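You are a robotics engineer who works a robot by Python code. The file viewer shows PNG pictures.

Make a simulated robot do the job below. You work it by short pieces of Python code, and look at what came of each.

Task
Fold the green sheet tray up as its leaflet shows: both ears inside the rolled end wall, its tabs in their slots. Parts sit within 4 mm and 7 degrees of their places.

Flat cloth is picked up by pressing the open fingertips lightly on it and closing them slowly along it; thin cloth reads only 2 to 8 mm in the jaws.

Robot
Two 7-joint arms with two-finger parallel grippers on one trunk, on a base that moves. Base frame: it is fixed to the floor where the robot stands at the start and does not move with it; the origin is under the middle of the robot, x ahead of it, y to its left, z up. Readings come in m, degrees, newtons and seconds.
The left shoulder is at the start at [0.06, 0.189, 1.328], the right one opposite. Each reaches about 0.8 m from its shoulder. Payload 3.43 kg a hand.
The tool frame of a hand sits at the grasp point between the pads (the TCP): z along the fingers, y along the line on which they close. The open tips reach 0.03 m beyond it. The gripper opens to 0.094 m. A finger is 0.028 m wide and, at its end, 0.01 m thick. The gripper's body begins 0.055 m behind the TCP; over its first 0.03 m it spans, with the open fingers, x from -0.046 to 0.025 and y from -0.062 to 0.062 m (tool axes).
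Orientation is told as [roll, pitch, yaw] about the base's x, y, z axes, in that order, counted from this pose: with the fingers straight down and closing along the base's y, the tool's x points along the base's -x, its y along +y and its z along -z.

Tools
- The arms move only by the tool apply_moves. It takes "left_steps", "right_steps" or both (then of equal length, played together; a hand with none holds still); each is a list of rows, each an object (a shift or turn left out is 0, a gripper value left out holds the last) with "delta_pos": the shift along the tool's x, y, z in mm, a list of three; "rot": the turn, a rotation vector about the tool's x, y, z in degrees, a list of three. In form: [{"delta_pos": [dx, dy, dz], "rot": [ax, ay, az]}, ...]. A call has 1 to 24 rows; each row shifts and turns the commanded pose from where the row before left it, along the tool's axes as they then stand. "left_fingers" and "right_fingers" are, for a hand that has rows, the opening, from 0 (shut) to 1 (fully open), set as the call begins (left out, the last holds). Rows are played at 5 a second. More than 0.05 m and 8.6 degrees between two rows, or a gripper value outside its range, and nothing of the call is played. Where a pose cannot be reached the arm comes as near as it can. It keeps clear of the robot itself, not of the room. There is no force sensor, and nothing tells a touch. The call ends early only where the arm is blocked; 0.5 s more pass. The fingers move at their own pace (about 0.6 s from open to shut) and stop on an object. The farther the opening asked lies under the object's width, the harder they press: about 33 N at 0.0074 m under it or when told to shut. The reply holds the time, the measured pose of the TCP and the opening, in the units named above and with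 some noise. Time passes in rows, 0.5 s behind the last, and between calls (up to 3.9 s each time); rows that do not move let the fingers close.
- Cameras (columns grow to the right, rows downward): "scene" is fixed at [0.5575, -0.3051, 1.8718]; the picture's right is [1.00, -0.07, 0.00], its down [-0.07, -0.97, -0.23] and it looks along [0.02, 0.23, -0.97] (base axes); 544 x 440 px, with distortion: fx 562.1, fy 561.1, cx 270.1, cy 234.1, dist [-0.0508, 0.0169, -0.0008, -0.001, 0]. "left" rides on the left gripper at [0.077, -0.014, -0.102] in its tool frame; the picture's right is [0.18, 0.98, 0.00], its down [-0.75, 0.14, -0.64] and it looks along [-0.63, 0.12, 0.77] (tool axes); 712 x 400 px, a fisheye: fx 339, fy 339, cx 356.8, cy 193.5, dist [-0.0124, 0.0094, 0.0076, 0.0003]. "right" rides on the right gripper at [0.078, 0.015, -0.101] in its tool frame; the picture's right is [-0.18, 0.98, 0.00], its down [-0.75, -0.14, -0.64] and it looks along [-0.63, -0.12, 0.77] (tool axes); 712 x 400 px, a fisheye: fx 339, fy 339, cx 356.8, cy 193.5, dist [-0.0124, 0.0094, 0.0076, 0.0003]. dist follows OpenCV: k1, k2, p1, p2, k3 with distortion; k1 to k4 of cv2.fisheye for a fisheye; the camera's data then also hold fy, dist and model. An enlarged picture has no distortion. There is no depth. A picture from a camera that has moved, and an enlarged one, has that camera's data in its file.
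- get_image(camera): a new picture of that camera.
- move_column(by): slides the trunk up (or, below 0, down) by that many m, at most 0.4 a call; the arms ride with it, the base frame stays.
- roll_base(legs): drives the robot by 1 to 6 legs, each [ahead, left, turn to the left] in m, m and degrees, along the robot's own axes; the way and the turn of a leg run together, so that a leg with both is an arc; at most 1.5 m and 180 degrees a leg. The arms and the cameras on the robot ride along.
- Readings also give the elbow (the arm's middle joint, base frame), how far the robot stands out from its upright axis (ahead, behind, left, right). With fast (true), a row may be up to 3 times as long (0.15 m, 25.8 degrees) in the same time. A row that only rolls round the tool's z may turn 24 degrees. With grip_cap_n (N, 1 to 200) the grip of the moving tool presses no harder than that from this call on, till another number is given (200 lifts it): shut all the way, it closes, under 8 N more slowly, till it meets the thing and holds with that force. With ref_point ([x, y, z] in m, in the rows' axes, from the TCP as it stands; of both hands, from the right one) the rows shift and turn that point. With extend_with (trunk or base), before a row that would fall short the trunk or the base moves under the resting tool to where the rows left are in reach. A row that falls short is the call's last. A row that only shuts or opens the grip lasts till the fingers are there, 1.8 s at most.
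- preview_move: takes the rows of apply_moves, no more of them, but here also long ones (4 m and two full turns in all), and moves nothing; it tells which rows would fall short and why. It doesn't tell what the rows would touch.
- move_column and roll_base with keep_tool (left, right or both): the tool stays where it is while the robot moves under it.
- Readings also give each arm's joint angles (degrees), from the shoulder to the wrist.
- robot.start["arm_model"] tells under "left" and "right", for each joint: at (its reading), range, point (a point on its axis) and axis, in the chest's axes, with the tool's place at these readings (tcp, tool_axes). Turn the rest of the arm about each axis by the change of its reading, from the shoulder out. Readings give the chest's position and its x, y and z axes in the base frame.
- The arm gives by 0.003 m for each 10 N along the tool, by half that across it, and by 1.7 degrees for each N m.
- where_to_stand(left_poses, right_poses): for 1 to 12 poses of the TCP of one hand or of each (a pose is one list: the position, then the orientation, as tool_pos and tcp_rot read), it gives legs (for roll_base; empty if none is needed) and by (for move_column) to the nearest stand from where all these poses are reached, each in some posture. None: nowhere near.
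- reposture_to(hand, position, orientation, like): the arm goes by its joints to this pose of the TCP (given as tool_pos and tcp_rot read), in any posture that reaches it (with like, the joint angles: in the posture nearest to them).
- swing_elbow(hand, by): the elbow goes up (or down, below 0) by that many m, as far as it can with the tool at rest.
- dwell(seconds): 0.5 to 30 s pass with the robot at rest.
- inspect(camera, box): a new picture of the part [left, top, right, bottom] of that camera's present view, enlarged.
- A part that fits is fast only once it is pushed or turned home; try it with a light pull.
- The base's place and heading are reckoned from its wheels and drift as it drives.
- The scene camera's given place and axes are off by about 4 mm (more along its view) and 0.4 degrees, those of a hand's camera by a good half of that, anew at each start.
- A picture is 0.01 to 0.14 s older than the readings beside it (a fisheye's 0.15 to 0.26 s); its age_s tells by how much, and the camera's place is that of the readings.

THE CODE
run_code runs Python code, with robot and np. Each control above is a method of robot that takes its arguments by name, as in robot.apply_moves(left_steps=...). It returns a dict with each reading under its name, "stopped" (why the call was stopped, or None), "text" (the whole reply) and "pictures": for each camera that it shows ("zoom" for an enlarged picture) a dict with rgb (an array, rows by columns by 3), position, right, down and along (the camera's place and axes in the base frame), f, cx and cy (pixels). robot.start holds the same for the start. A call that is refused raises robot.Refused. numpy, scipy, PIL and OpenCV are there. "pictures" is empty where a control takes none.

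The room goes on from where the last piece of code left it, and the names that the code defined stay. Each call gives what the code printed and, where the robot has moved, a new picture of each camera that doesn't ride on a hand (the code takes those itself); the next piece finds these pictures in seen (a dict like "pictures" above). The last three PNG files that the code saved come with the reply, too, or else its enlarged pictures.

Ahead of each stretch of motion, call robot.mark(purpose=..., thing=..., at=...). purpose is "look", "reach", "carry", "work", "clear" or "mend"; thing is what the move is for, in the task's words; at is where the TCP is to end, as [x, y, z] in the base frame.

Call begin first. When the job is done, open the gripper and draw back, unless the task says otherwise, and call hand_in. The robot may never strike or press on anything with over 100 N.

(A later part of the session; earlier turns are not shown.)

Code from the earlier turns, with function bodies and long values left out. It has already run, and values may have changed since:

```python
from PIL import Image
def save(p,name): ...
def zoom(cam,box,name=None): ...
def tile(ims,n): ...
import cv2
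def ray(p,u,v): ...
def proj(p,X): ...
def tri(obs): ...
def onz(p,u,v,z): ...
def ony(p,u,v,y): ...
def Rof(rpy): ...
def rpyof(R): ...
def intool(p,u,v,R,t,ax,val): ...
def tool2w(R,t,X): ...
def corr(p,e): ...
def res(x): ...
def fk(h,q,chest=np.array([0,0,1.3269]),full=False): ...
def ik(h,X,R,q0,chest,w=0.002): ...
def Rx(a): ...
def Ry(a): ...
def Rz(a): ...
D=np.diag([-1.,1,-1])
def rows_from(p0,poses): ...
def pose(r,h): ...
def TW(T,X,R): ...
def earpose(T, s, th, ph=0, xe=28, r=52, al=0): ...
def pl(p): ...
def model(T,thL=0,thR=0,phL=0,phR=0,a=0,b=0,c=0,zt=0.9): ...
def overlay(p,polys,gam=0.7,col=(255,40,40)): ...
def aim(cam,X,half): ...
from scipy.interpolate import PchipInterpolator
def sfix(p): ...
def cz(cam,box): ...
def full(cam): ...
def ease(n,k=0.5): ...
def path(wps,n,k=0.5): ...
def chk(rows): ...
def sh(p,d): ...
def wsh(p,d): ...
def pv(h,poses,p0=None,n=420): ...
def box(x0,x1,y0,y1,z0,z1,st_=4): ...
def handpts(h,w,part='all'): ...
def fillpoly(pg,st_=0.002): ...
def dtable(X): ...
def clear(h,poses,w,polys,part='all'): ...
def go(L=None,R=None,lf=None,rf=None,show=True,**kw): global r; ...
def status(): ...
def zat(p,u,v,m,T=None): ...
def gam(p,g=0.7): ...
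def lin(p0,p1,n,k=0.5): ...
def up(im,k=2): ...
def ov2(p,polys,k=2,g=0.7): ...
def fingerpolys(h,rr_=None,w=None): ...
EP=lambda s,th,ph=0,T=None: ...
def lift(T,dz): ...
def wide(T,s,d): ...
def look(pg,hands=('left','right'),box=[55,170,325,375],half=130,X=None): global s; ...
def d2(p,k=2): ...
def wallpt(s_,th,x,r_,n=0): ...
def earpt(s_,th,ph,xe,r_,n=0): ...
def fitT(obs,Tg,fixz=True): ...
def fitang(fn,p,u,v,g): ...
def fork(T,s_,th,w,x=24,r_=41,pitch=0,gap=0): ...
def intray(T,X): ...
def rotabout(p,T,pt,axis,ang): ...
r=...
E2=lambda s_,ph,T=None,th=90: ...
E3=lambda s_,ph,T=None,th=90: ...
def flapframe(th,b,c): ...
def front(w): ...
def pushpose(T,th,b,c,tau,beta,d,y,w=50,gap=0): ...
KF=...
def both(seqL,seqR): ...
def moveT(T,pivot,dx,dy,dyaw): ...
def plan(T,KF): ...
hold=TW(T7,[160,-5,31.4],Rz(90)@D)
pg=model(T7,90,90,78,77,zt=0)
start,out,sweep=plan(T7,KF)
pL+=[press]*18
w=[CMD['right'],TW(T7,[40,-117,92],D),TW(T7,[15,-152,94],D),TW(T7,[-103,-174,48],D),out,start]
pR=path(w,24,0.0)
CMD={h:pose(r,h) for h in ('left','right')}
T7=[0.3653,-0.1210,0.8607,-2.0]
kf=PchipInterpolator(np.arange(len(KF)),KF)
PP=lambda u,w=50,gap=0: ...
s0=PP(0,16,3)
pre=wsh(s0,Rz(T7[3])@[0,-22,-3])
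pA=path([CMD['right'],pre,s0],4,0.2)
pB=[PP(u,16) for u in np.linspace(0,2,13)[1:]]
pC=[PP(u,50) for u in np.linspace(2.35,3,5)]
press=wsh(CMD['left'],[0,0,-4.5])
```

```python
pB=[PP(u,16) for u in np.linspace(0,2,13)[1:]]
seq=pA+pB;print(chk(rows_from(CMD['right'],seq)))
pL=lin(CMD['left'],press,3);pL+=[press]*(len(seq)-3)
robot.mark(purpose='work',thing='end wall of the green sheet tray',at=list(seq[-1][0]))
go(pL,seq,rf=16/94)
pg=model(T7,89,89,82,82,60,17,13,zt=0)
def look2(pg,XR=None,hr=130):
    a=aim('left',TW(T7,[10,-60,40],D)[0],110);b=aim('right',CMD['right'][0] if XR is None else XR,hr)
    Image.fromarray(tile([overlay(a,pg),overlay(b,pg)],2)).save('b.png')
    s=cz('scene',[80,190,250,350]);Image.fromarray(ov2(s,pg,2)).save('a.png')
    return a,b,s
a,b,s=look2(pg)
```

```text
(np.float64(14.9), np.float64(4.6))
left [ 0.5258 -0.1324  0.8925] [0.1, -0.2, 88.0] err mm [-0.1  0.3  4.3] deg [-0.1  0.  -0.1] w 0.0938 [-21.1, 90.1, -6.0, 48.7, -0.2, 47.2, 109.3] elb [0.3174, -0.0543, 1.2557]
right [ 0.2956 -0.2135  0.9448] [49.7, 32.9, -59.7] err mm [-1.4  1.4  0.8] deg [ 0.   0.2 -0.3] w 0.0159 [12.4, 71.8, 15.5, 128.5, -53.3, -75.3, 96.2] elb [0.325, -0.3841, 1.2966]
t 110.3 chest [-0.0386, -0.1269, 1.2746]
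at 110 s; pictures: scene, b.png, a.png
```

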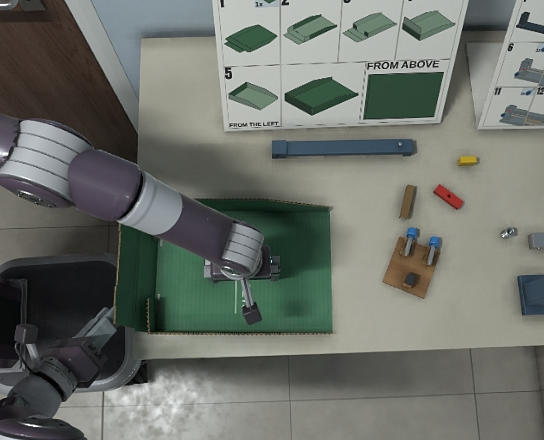

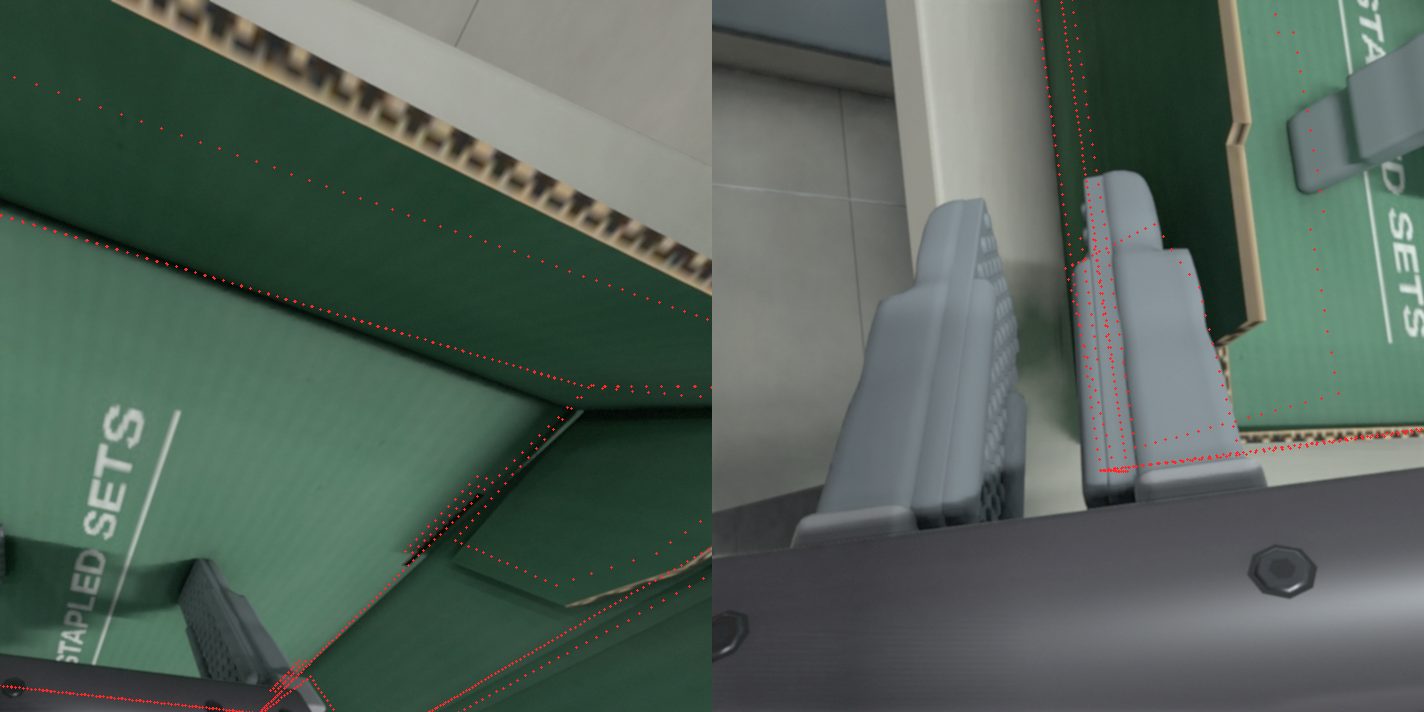

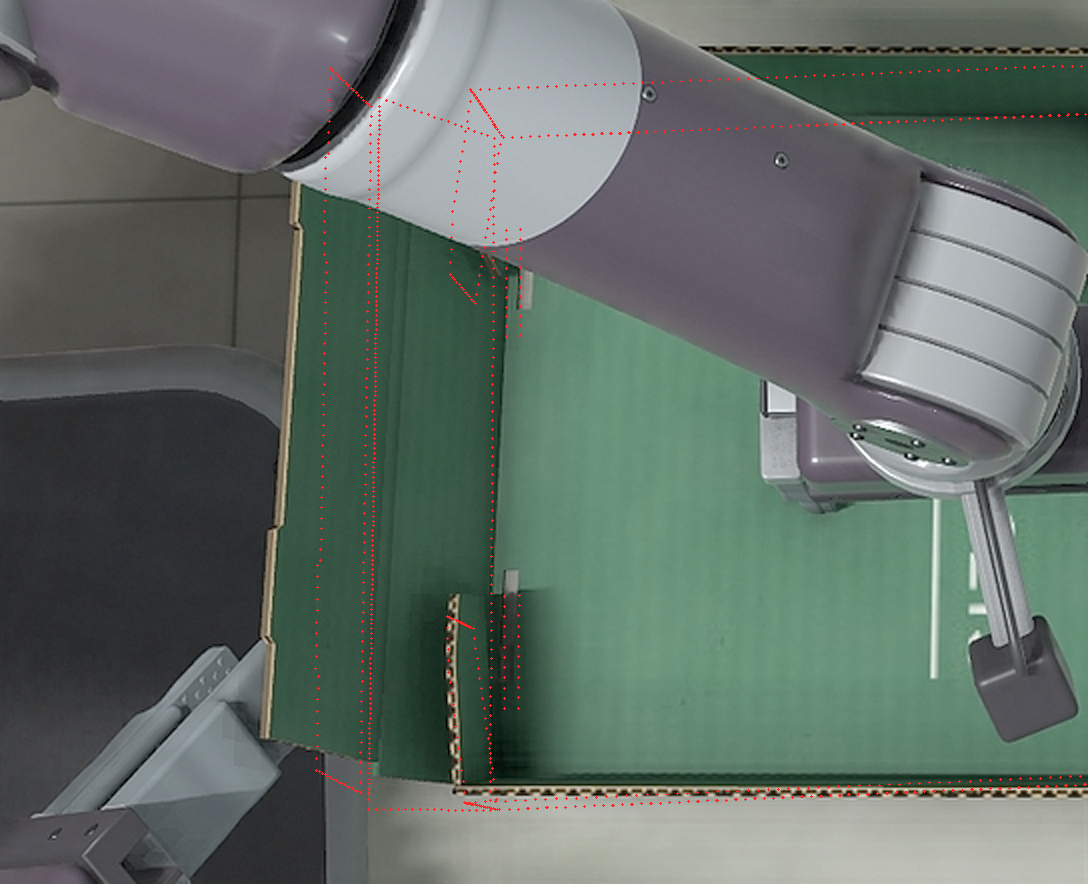

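```python
s=cz('scene',[100,185,350,345]);Image.fromarray(up(gam(s),3)).save('a.png')
a=aim('left',TW(T7,[10,-60,20],D)[0],70);a2=aim('left',TW(T7,[10,60,20],D)[0],50)
Image.fromarray(tile([gam(a,0.55),gam(a2,0.55)],2)).save('b.png')
```

```text
at 110 s; pictures: a.png, b.png
```

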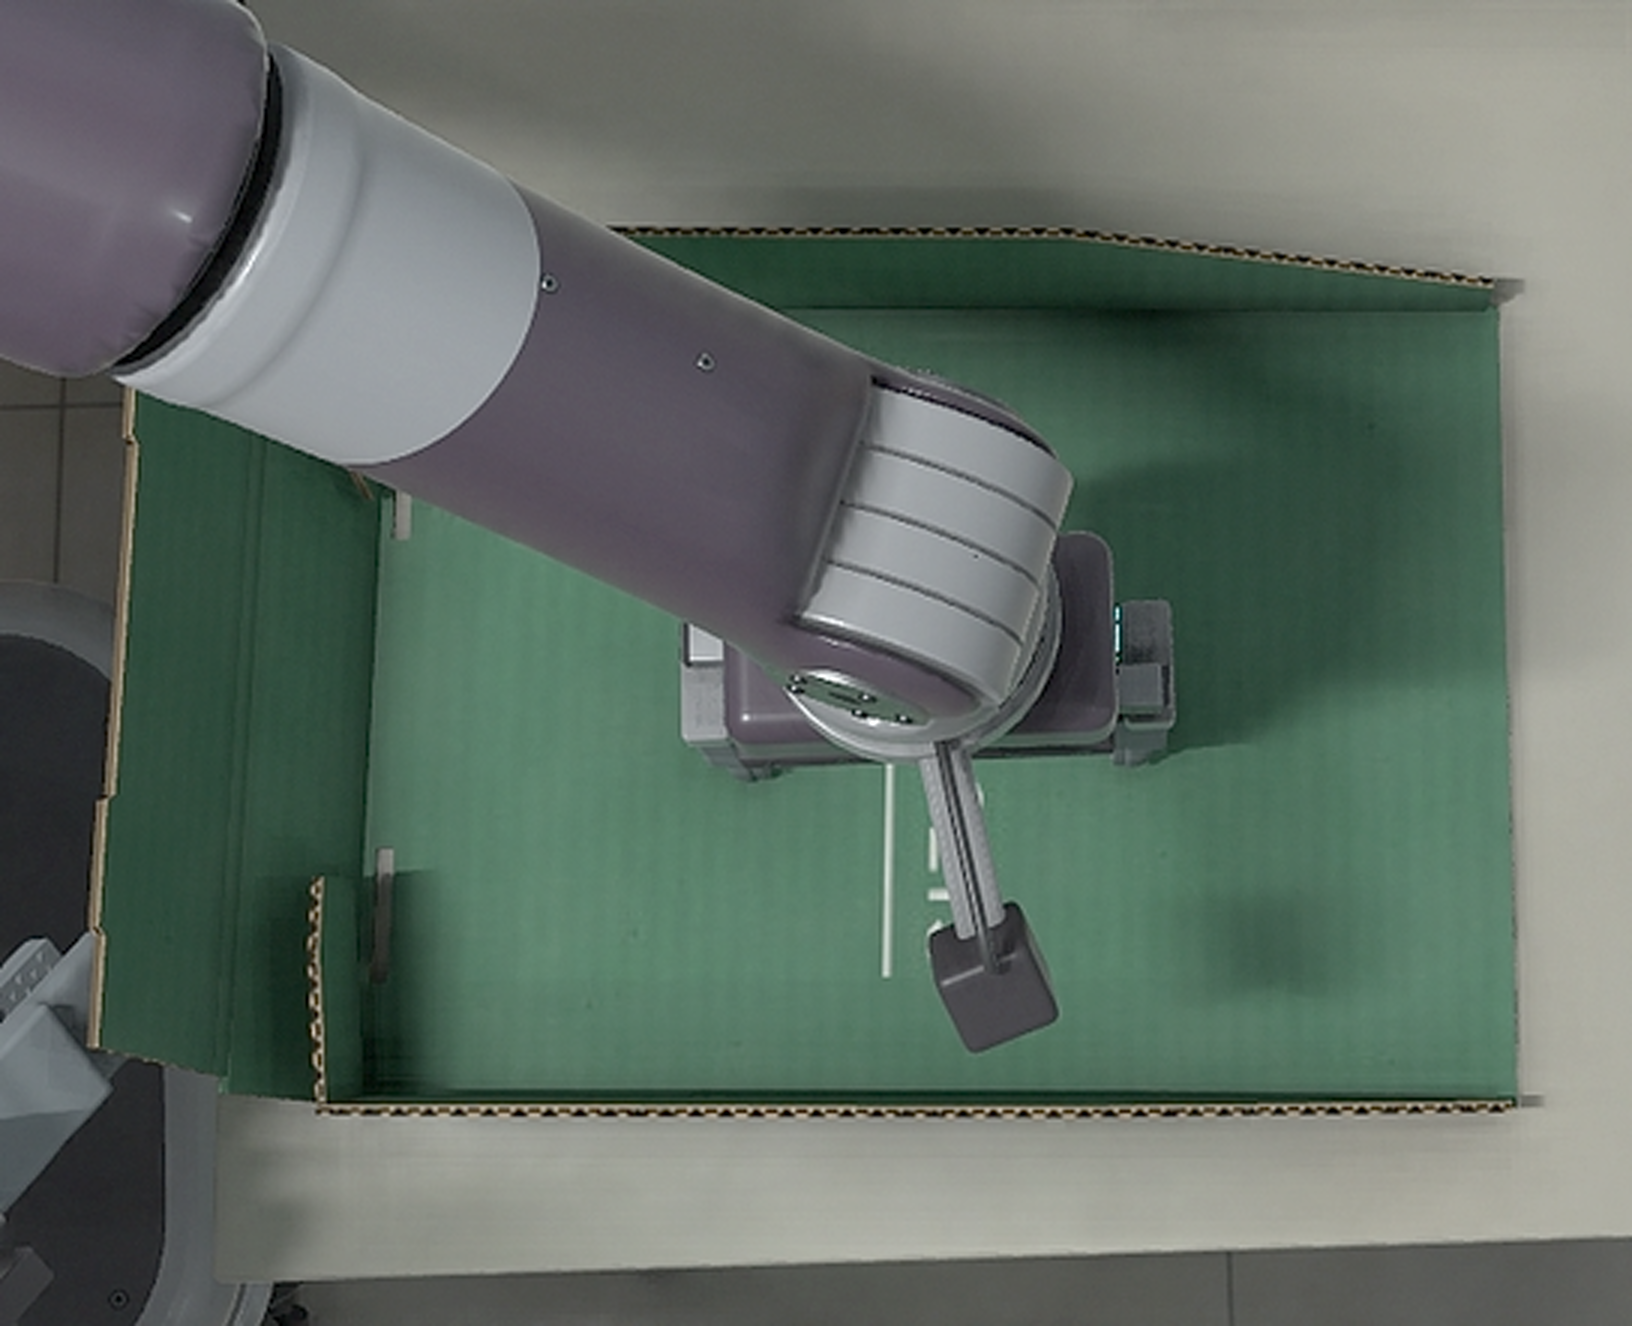

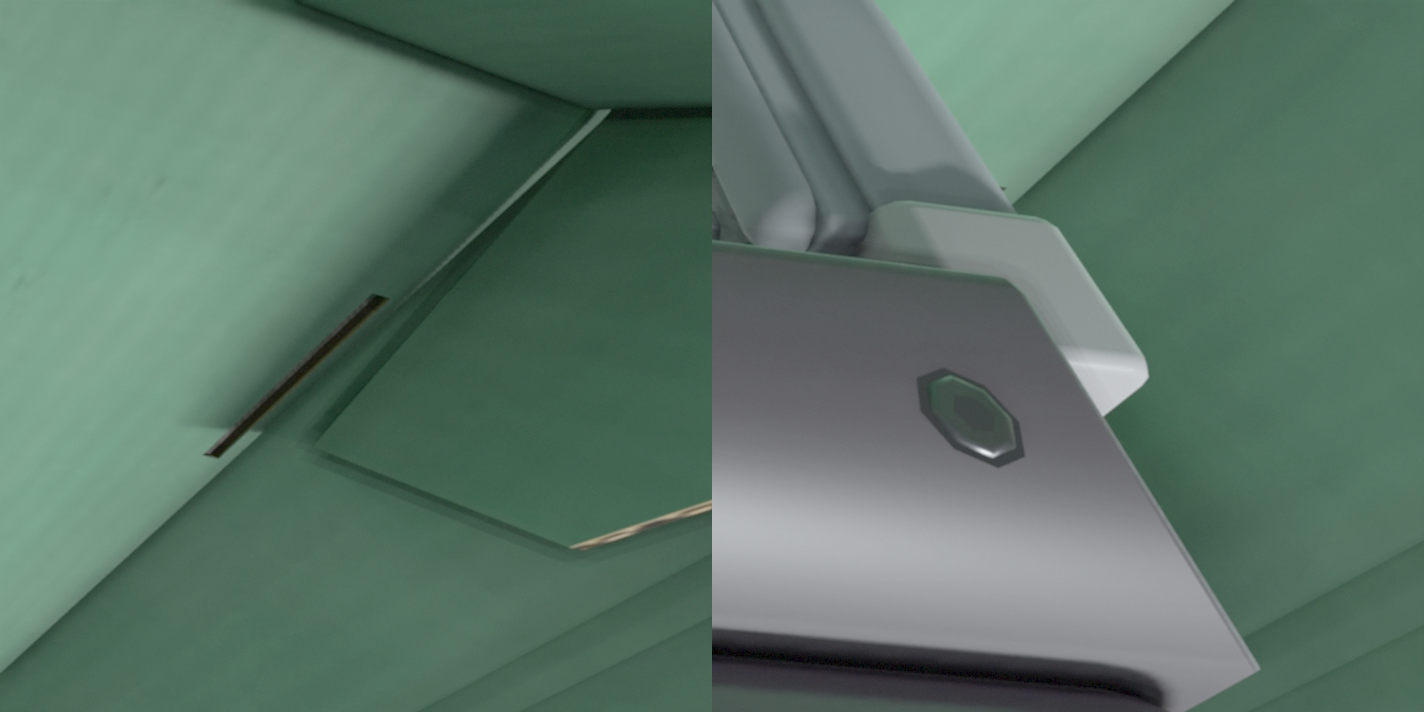

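```python
q=d2(s,3)
T8=fitT([(q,394,540,[4.4,43.6]),(q,410,540,[9,43.6]),(q,378,848,[4.4,-43.6]),(q,394,848,[9,-43.6]),(q,387,982,[9,-80.2]),(q,1497,308,[317.5,112]),(q,1517,1096,[317.5,-112])],T7);print(T8)
print('slot by left cam',intray(T8,onz(a,374,295,0.8621)),intray(T8,onz(a,204,455,0.8621)))
print('L wall',fitang(lambda t:TW(T8,wallpt(1,t,194.5,54),D)[0],q,1066,231,[85]),'R wall',fitang(lambda t:TW(T8,wallpt(-1,t,3,54),D)[0],q,318,1109,[85]))
def wpt(th,r_,y,n=1.4): return Ry(th)@np.array([-r_,y,n])
print('end wall',fitang(lambda t:TW(T8,wpt(t,55.5,-109.2),D)[0],q,232,1078,[60]))
def fpt(th,b,c,d,y,n=0):
    o,e,nn=flapframe(th,b,c);return o+d*e-n*nn+[0,y,0]
print('flap',fitang(lambda t:TW(T8,fpt(62,t,t*0.75,52.9,-106.1),D)[0],q,94,1046,[10]))
print('R TCP',intray(T8,pose(r,'right')[0]))
```

```text
res [-1.2 -0.1 -0.9 -0.1  0.2 -0.   0.8 -0.   1.7 -1.  -0.8 -1.1  0.1  2.2  0. ]
[0.3678032519608583, -0.11261327905836227, 0.8607, -4.407190322523171]
slot by left cam [  4.3 -82.7   1.4] [  4.9 -44.9   1.4]
L wall (array([83.8]), array([-0.7, -0. ])) R wall (array([84.1]), array([1.8, 0.1]))
end wall (array([66.7]), array([-0.1, -3.3]))
flap (array([7.3]), array([-0. , -0.3]))
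R TCP [ -64.2 -106.1   84.1]
at 110 s; pictures: none, as the robot has not moved
```

```python
T8=[0.3678,-0.1130,0.8607,-4.4]
KF[2:,6]=[-84,-82,-80,-79,-79,-79,-79];KF[:2,6]=-85
KF[3:,3]=[26,12,6.5,4.3,1.8,0]
kf=PchipInterpolator(np.arange(len(KF)),KF)
PP=lambda u,w=50,gap=0,T=None: pushpose(T or T8,*kf(u),w=w,gap=gap)[0]
press=wsh(CMD['left'],[0,0,-2.5])
print(both([press],[PP(u) for u in np.arange(2.5,8.01,0.5)]))
seq=[CMD['right']]+path([CMD['right'],PP(2.5),PP(2.75),PP(3.0),PP(3.25)],6,0.3)
print(chk(rows_from(CMD['right'],seq)),[intray(T8,p[0]) for p in seq])
robot.mark(purpose='work',thing='end wall of the green sheet tray',at=list(seq[-1][0]))
go([press]*len(seq),seq,rf=50/94)
pg=model(T8,89,89,90,90,91,22,17,zt=0)
a,b,s=look2(pg)
```

```text
every row is in reach
(np.float64(13.4), np.float64(5.4)) [array([ -62.8, -107. ,   83.3]), array([ -61.7, -105. ,   84.6]), array([ -57.5, -102.5,   86.9]), array([ -50.8, -100. ,   90. ]), array([-38.3, -97.5,  94.2]), array([-31.5, -94.9,  96.5]), array([-28.1, -92.7,  97.8])]
left [ 0.5287 -0.1339  0.8937] [0.1, -0.1, 88.1] err mm [ 2.8 -1.2  8. ] deg [-0.2  0.  -0. ] w 0.0939 [-21.0, 90.6, -6.2, 47.9, -0.1, 47.7, 109.3] elb [0.3169, -0.0515, 1.2556]
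right [ 0.3288 -0.2031  0.9596] [26.7, 19.5, -84.9] err mm [-3.9  0.1  1.1] deg [-0.2  0.4 -0.2] w 0.0492 [-11.4, 56.9, 8.1, 135.9, -18.4, -52.1, 116.2] elb [0.3076, -0.2568, 1.3965]
t 112.3 chest [-0.0398, -0.1278, 1.2761]
at 112 s; pictures: scene, b.png, a.png
```

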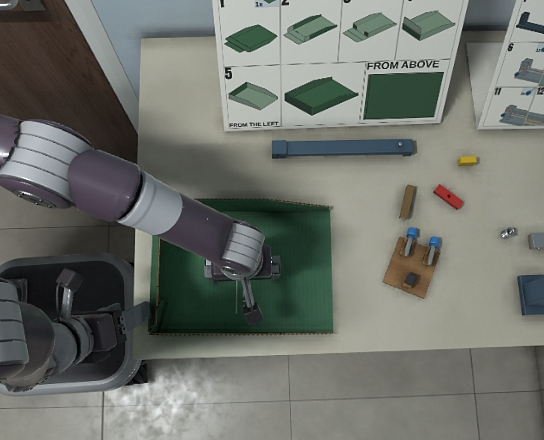

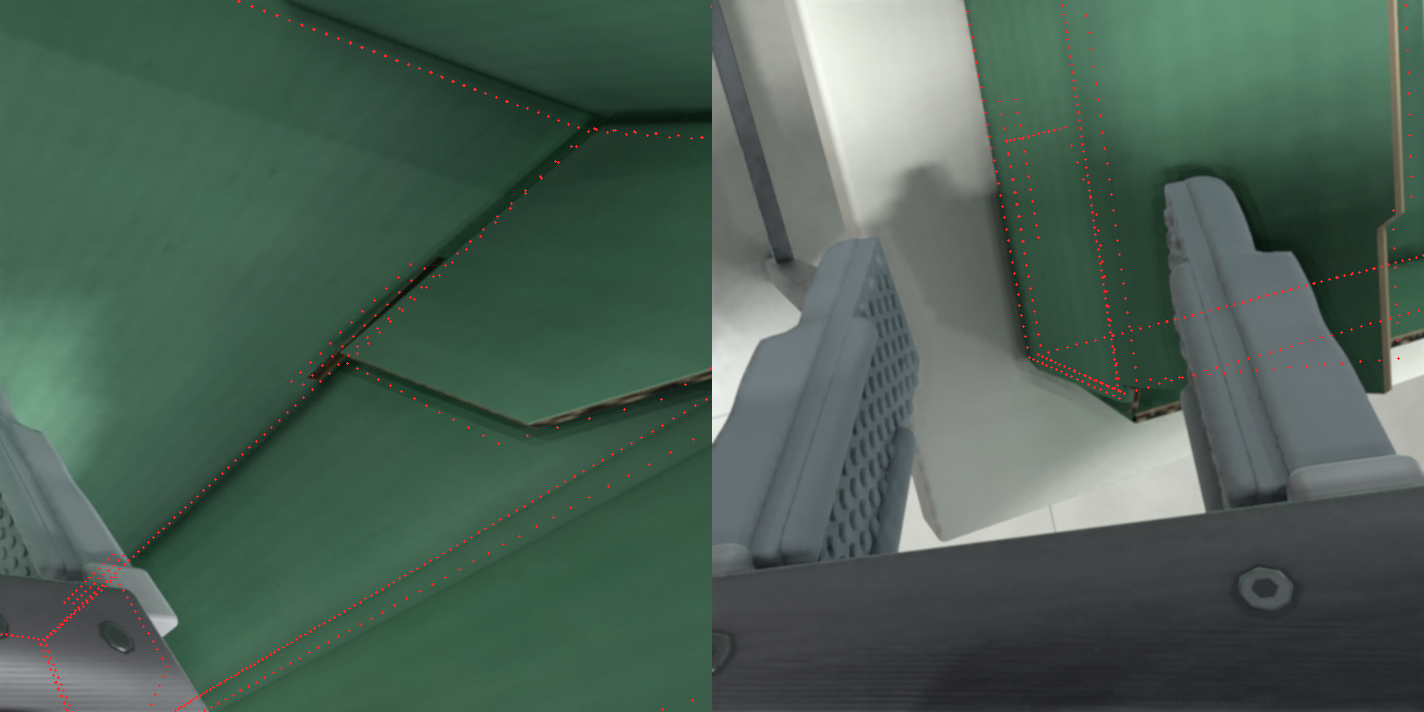

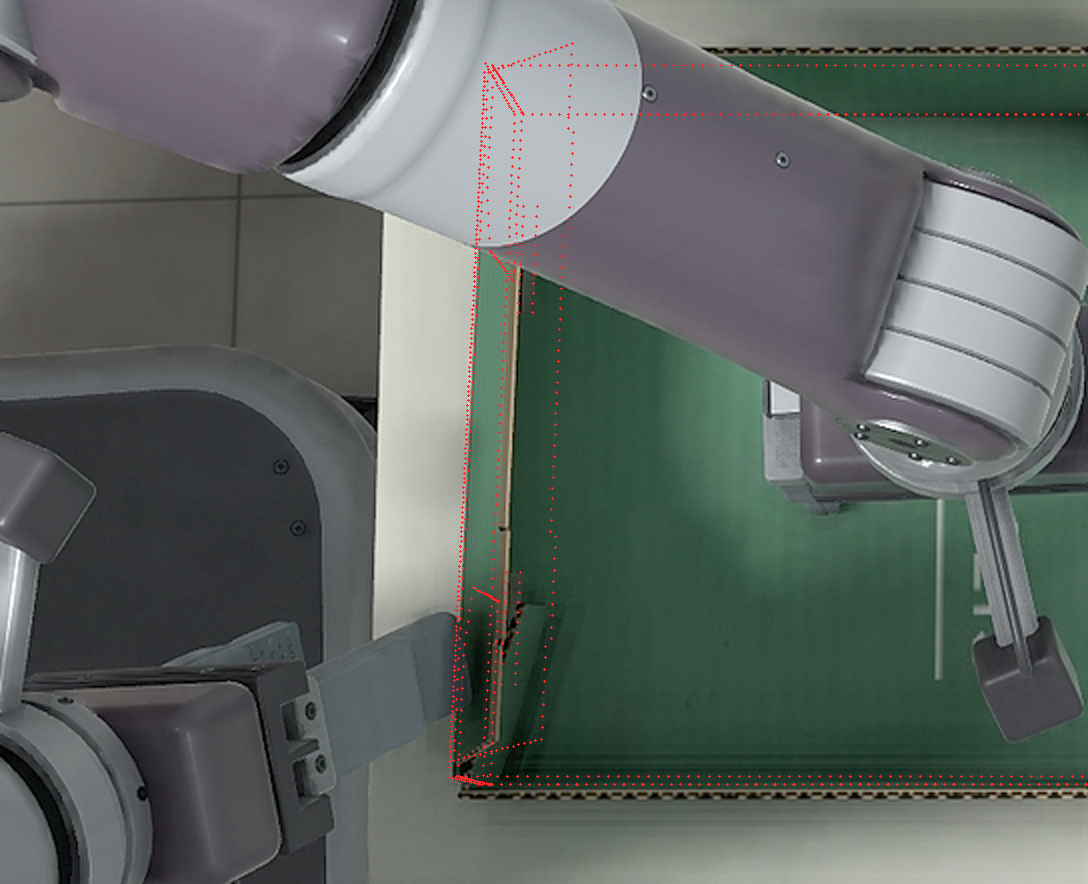

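```python
a=aim('left',TW(T8,[10,-85,45],D)[0],75);b=aim('right',TW(T8,[5,-112,55],D)[0],45);b2=aim('right',TW(T8,[5,105,55],D)[0],45)
s=aim('scene',TW(T8,[10,-85,55],D)[0],28)
Image.fromarray(tile([gam(a,0.5),gam(b,0.5),gam(b2,0.5),cv2.resize(gam(s,0.5),(712,578),interpolation=cv2.INTER_CUBIC)],2)).save('a.png')
Image.fromarray(tile([gam(full('left'),0.6),gam(full('right'),0.6)],1)).save('b.png')
```

```text
at 112 s; pictures: a.png, b.png
```

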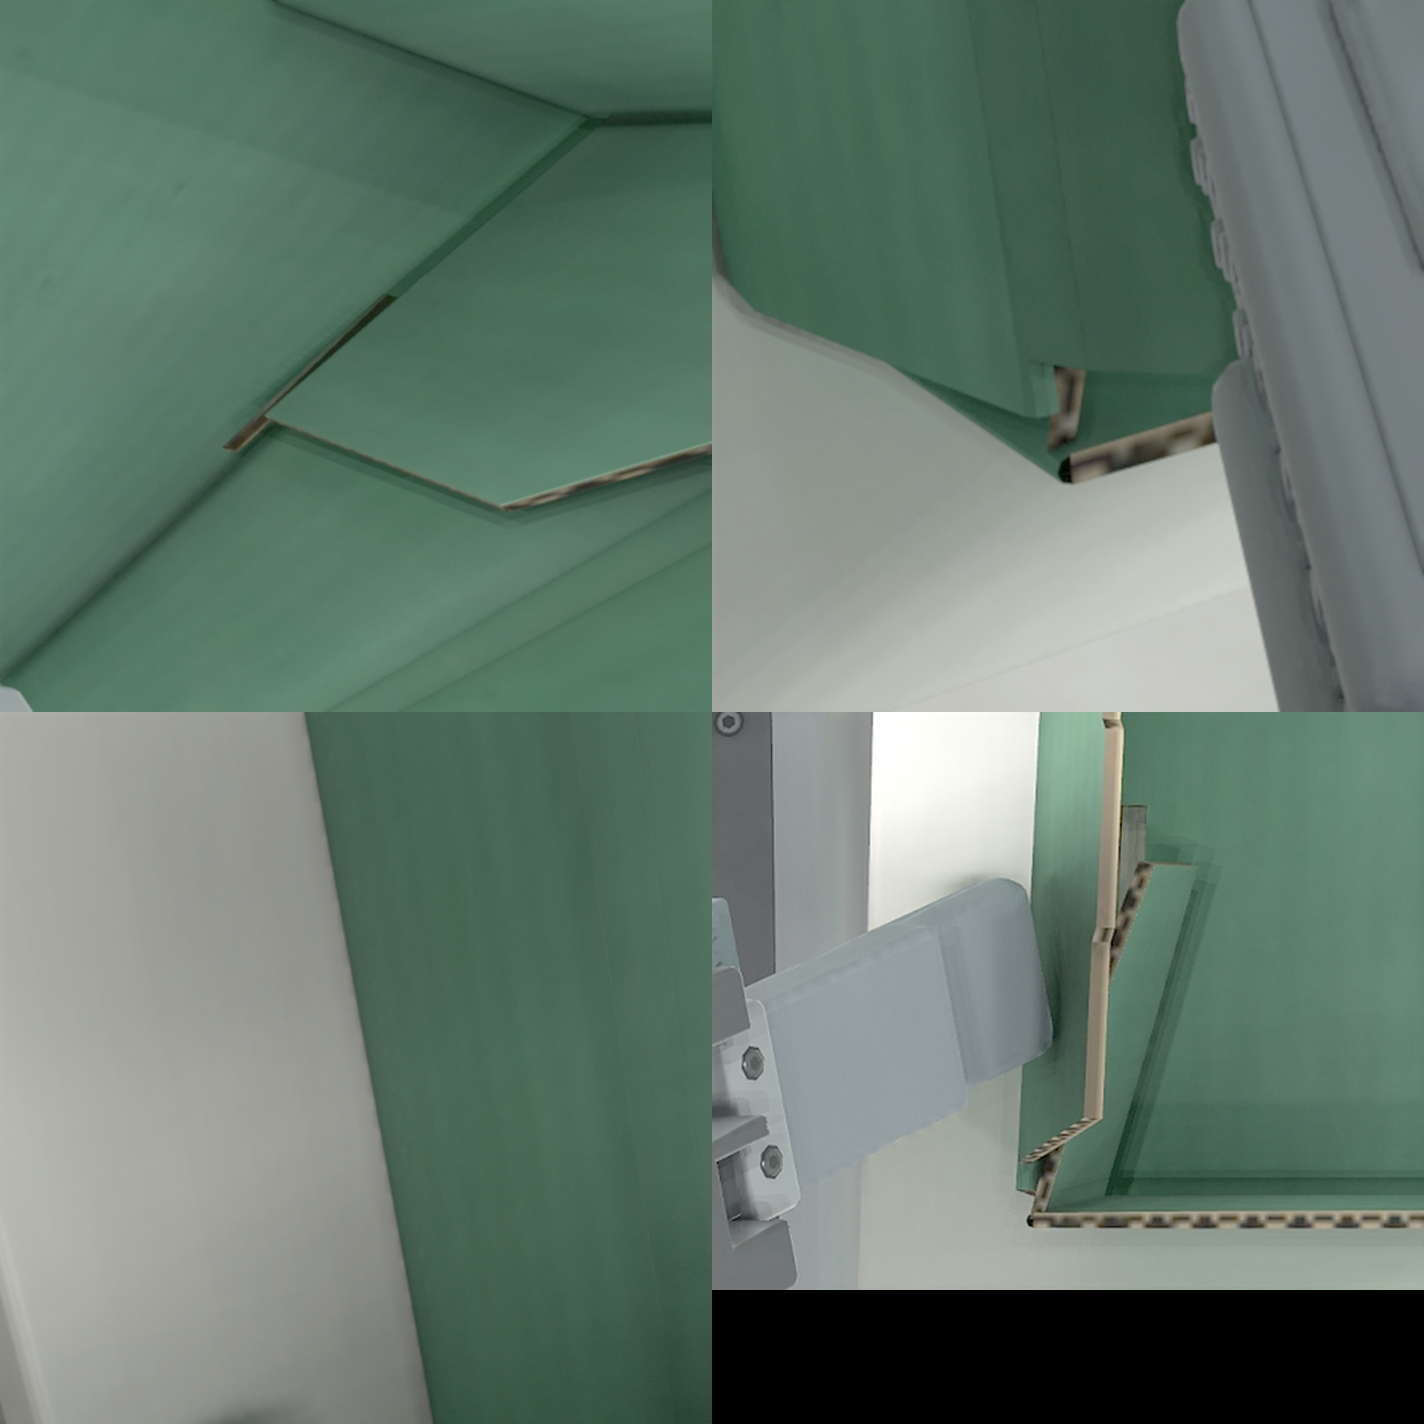

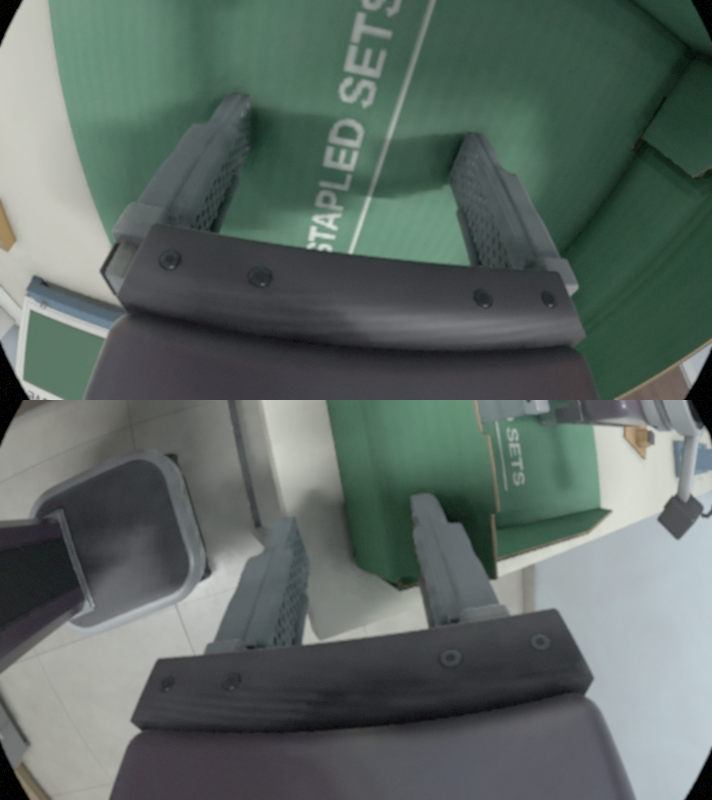

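```python
T9=[0.3690,-0.1135,0.8607,-4.4]
K2=np.array([[92,24,17,18,24.5,33,-80],[92,36,27,11,22,42,-79],[88,52,42,6.5,18,41.5,-79],[88,66,48,4.3,12,42,-79],[89,80,55,1.8,5,43,-79],[90,85,65,0,0,44,-79]],float)
k2=PchipInterpolator(np.arange(len(K2)),K2)
P2=lambda u,T=None,gap=0: pushpose(T or T9,*k2(u),w=50,gap=gap)[0]
for u in np.arange(0,5.01,0.5):
    p,c=pushpose(T9,*k2(u));X=intray(T9,p[0]);Rt=Rz(T9[3]).T@p[1]
    print(u,k2(u)[:3].round(0),'TCP',X,'contact',np.round(c),'front in',(X+Rt@[0,25,30]).round(0)[[0,2]],'rear in',(X+Rt@[0,-25,30]).round(0)[[0,2]])
print(both([CMD['left']],[P2(u) for u in np.arange(0,5.01,0.5)]))
seq=path([CMD['right']]+[P2(u) for u in (0,0.5,1,1.5,2)],10,0.4);print(chk(rows_from(CMD['right'],seq)))
robot.mark(purpose='work',thing='rolled flap of the end wall',at=list(seq[-1][0]))
go(None,seq)
pg=model(T9,85,85,90,90,88,52,42,zt=0)
def look3(pg):
    a=aim('left',TW(T9,[10,-75,40],D)[0],85);b=aim('right',TW(T9,[15,-95,50],D)[0],90)
    Image.fromarray(tile([overlay(a,pg,0.55),overlay(b,pg,0.55)],2)).save('b.png')
    s=cz('scene',[100,190,260,350]);Image.fromarray(ov2(s,pg,2)).save('a.png')
    return a,b,s
a,b,s=look3(pg)
```

```text
0.0 [92. 24. 17.] TCP [-18.1 -89.3 103.2] contact [ 36. -93.] front in [16. 88.] rear in [-29.  67.]
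0.5 [92. 30. 21.] TCP [ -6.9 -86.6 103.4] contact [ 44. -93.] front in [28. 87.] rear in [-18.  67.]
1.0 [92. 36. 27.] TCP [  2.4 -84.7  97.6] contact [ 47. -93.] front in [37. 80.] rear in [-10.  61.]
1.5 [90. 44. 35.] TCP [  5.3 -83.4  89.3] contact [ 37. -93.] front in [39. 70.] rear in [-8. 53.]
2.0 [88. 52. 42.] TCP [  5.9 -82.4  81.4] contact [ 37. -93.] front in [39. 61.] rear in [-9. 45.]
2.5 [88. 59. 45.] TCP [  7.5 -81.8  75.5] contact [ 37. -93.] front in [39. 53.] rear in [-9. 40.]
3.0 [88. 66. 48.] TCP [  8.2 -81.2  70.2] contact [ 38. -93.] front in [39. 46.] rear in [-10.  36.]
3.5 [88. 74. 51.] TCP [  7.9 -80.6  63.7] contact [ 39. -93.] front in [37. 38.] rear in [-12.  30.]
4.0 [89. 80. 55.] TCP [  6.7 -79.9  58.1] contact [ 40. -93.] front in [34. 30.] rear in [-16.  26.]
4.5 [90. 83. 60.] TCP [  4.9 -79.4  54.2] contact [ 40. -93.] front in [31. 25.] rear in [-19.  23.]
5.0 [90. 85. 65.] TCP [  2.6 -79.   51. ] contact [ 41. -70.] front in [28. 21.] rear in [-22.  21.]
every row is in reach
(np.float64(7.3), np.float64(2.1))
left [ 0.5288 -0.134   0.8936] [0.1, -0.2, 88.2] err mm [ 2.9 -1.3  7.9] deg [-0.1  0.   0.1] w 0.0938 [-21.0, 90.5, -6.2, 48.0, -0.1, 47.6, 109.4] elb [0.3169, -0.0515, 1.2556]
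right [ 0.3682 -0.1937  0.9468] [19.0, 6.2, -92.4] err mm [-0.4  2.4  4.7] deg [-0.  -0.9 -0.1] w 0.0508 [-20.3, 57.4, 1.6, 125.9, 4.2, -24.8, 109.5] elb [0.2909, -0.2165, 1.4115]
t 114.6 chest [-0.0393, -0.1279, 1.2762]
at 115 s; pictures: scene, b.png, a.png
```

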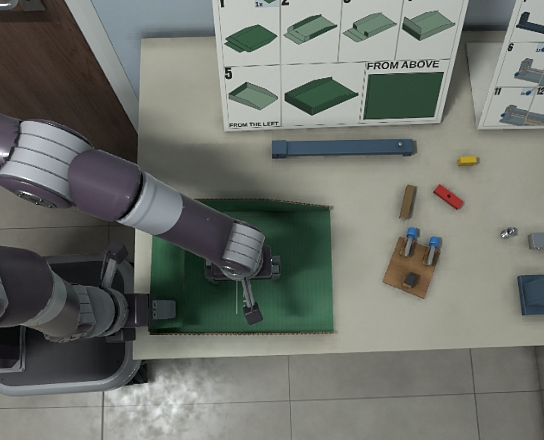

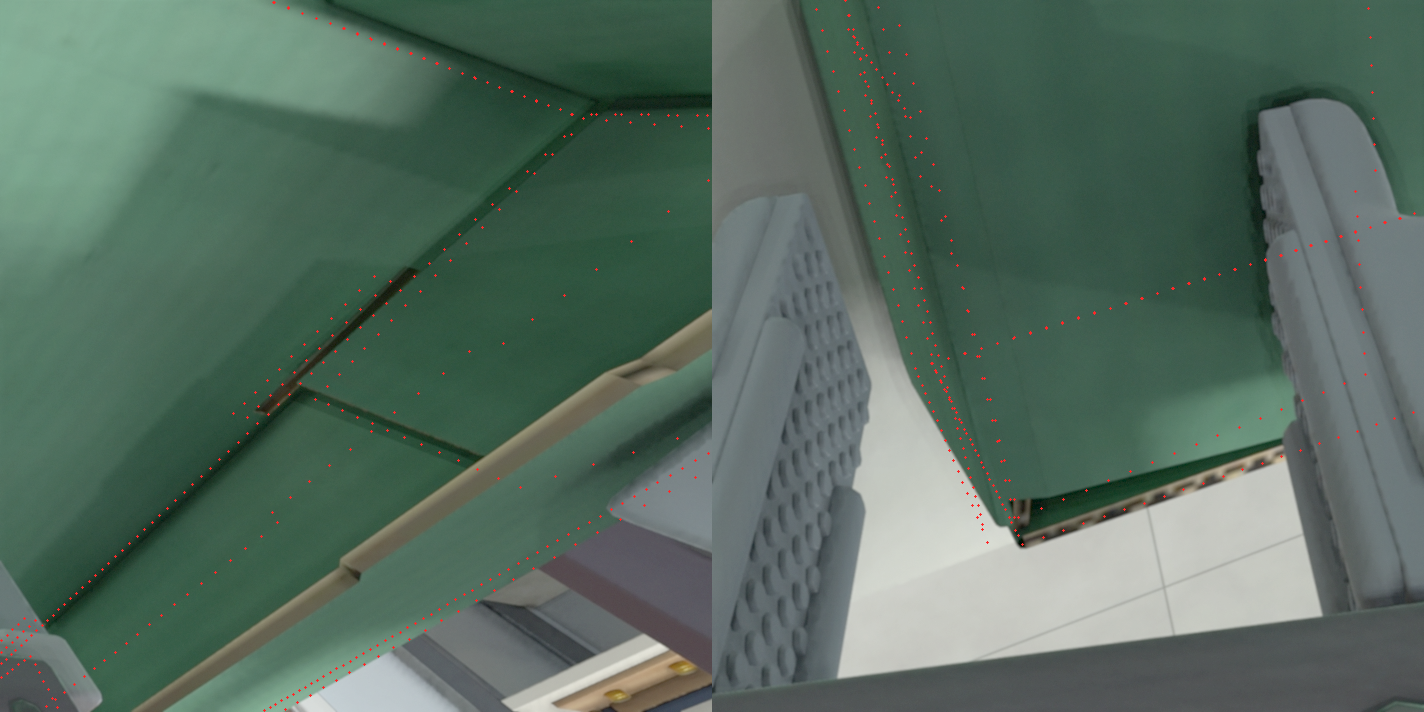

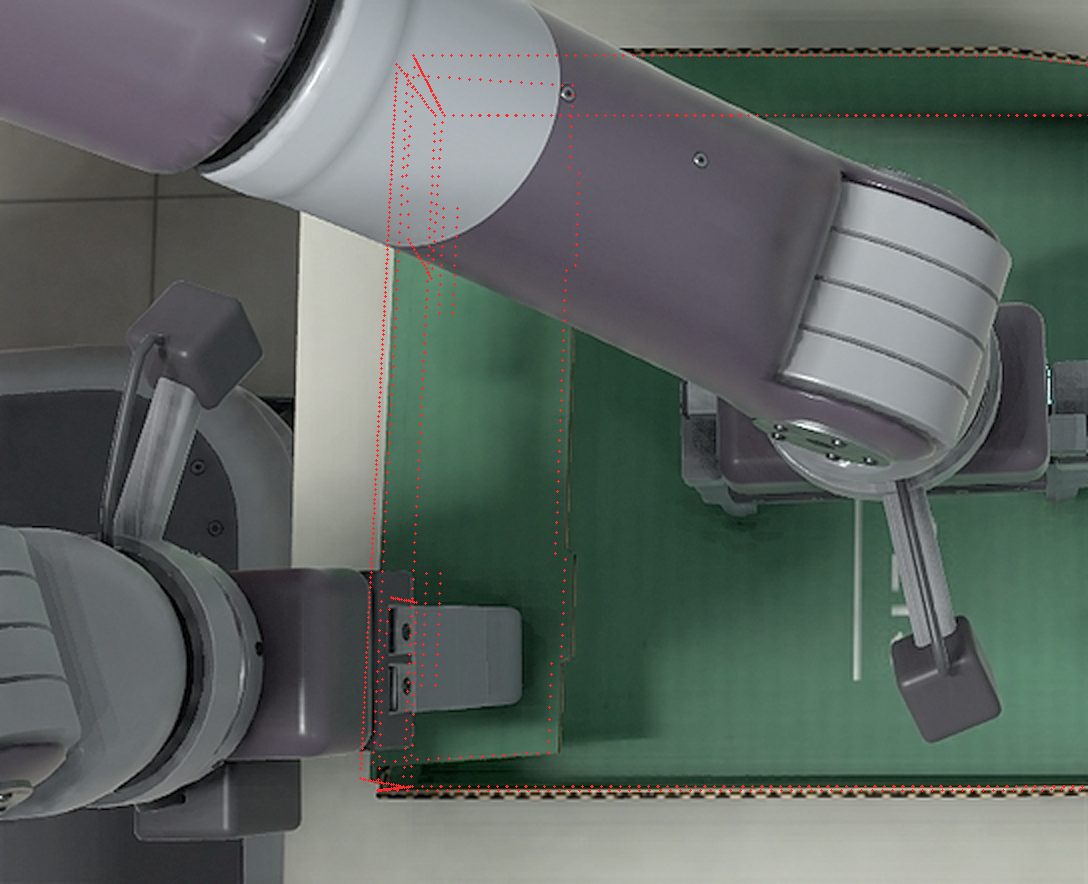

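```python
Tb=[T9[0]-0.0045,T9[1],T9[2],T9[3]]
seq=lin(CMD['right'],P2(2.35,Tb),3)
robot.mark(purpose='work',thing='rolled flap of the end wall',at=list(seq[-1][0]))
go(None,seq)
pg=model(T9,85,85,90,90,89,50,42,zt=0)
a,b,s=look3(pg)
b2=aim('right',TW(T9,[5,-112,55],D)[0],35);a2=aim('left',TW(T9,[5,-60,25],D)[0],45)
Image.fromarray(tile([gam(a2,0.5),gam(b2,0.5)],2)).save('c.png')
```

```text
left [ 0.5287 -0.1339  0.8936] [0.1, -0.2, 88.2] err mm [ 2.8 -1.2  7.9] deg [-0.1  0.   0.1] w 0.0938 [-21.1, 90.4, -6.2, 48.1, -0.1, 47.5, 109.4] elb [0.3195, -0.0529, 1.2561]
right [ 0.3648 -0.1934  0.9422] [17.1, 5.1, -92.9] err mm [-0.5  2.3  4.4] deg [-0.4 -0.9 -0.2] w 0.0507 [-20.9, 58.0, 1.3, 125.0, 6.2, -22.3, 108.3] elb [0.2869, -0.2129, 1.4109]
t 115.6 chest [-0.0405, -0.1271, 1.2762]
at 116 s; pictures: scene, b.png, a.png, c.png
```

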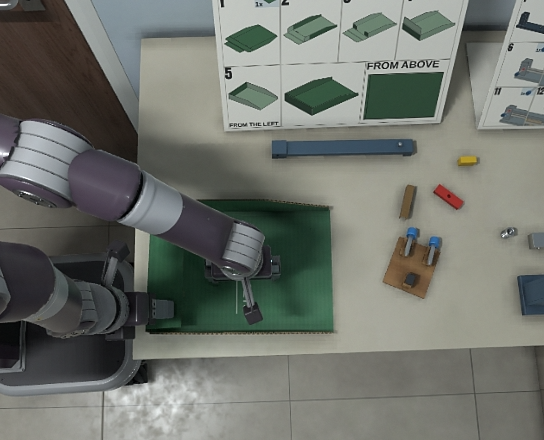

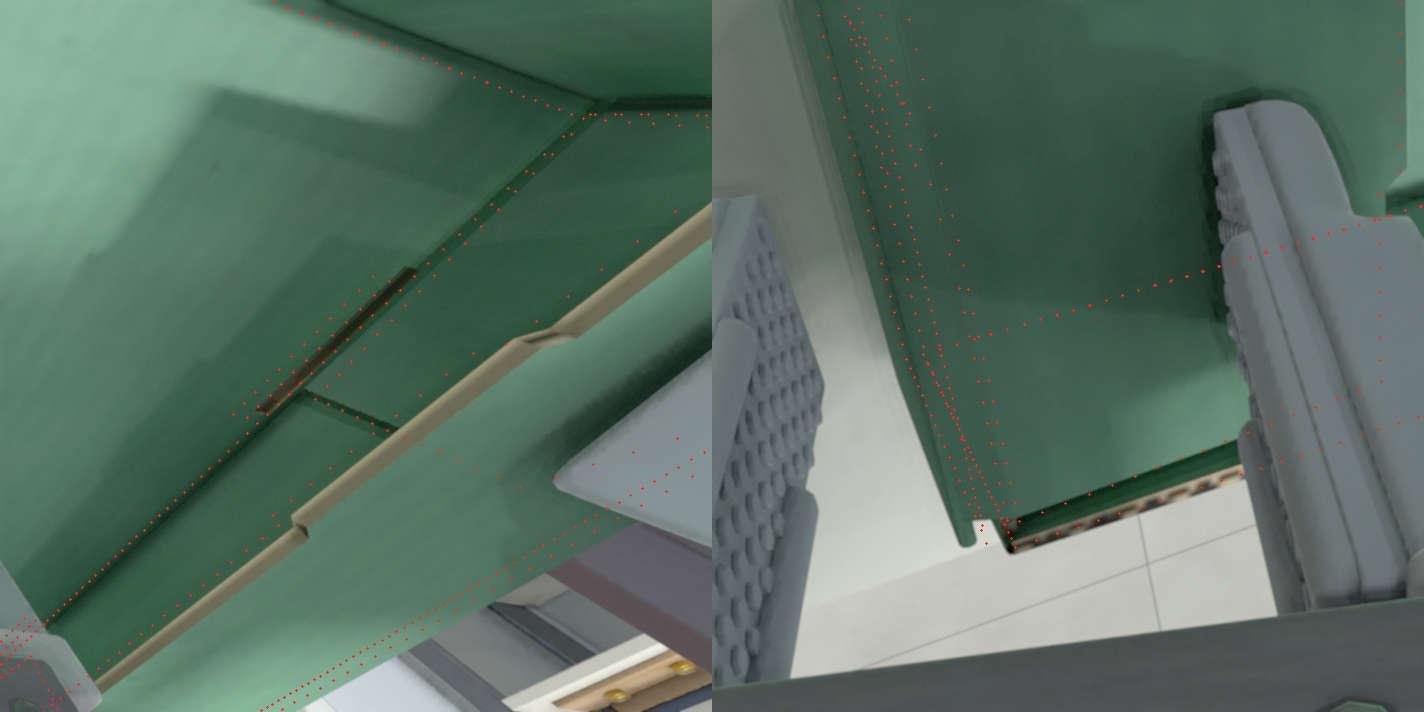

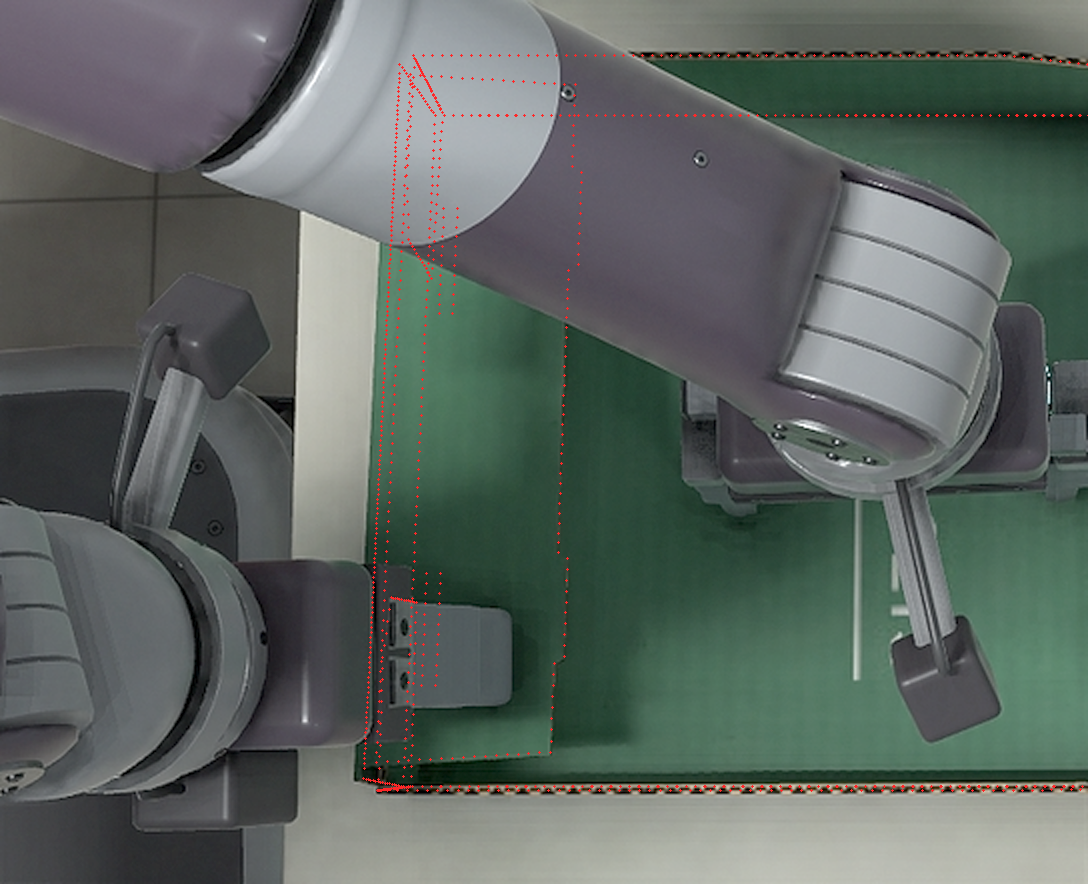

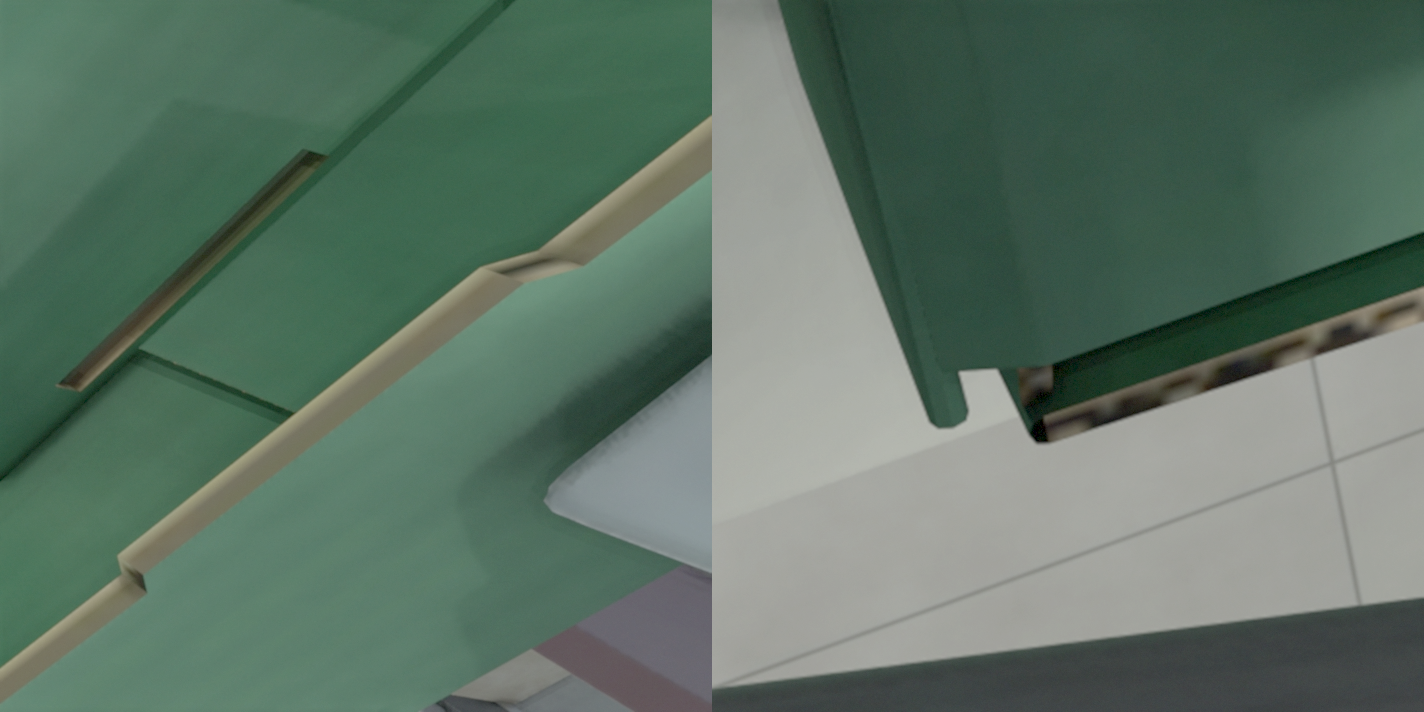

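```python
def corner(T=None):
    T=T or T9;X,R=pose(r,'right');w=r['right_gripper_width']*1000/2
    return [intray(T,X+R@np.array([0,s_*w,30])/1000) for s_ in (1,-1)]
print('now',corner())
def tippose(T,xf,h,beta,tau,w=50,y=-79):
    R=Ry(-beta)@Rx(tau)@Rz(-90)@D
    return TW(T,np.array([xf,y,h])-R@np.array([0,w/2,30]),R)
c0_=intray(T9,CMD['right'][0]+CMD['right'][1]@np.array([0,25,30])/1000);print('cmd corner',c0_)
wp=[CMD['right'],tippose(T9,35.5,44,11.5,4.1),tippose(T9,32.5,36,7.5,2.7),tippose(T9,28.5,29,4,1.4)]
seq=path(wp,7,0.4)
robot.mark(purpose='work',thing='rolled flap of the end wall',at=list(seq[-1][0]))
go(None,seq);print(corner())
pg=model(T9,88,88,90,90,89,92,44,zt=0)
a,b,s=look3(pg)
b2=aim('right',TW(T9,[5,-112,55],D)[0],35);a2=aim('left',TW(T9,[15,-60,20],D)[0],60)
Image.fromarray(tile([gam(a2,0.5),gam(b2,0.5)],2)).save('c.png')
```

```text
now [array([ 34.9, -77.2,  60.4]), array([-13.5, -77.2,  45.5])]
cmd corner [ 34.9 -79.3  55.4]
left [ 0.5286 -0.1339  0.8936] [0.1, -0.2, 88.2] err mm [ 2.7 -1.2  7.9] deg [-0.1  0.   0.1] w 0.0938 [-21.1, 90.3, -6.1, 48.3, -0.1, 47.4, 109.4] elb [0.3195, -0.0529, 1.2561]
right [ 0.3658 -0.191   0.9219] [4.9, 1.7, -93.9] err mm [1.5 2.1 4. ] deg [ 0.2 -0.9  0.4] w 0.0507 [-20.2, 63.8, -4.0, 117.0, 15.2, -2.2, 98.9] elb [0.2991, -0.2124, 1.3979]
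t 117.2 chest [-0.0401, -0.1272, 1.2762]
[array([ 30.6, -76.5,  33.5]), array([-19.9, -76.8,  29.2])]
at 117 s; pictures: scene, b.png, a.png, c.png
```

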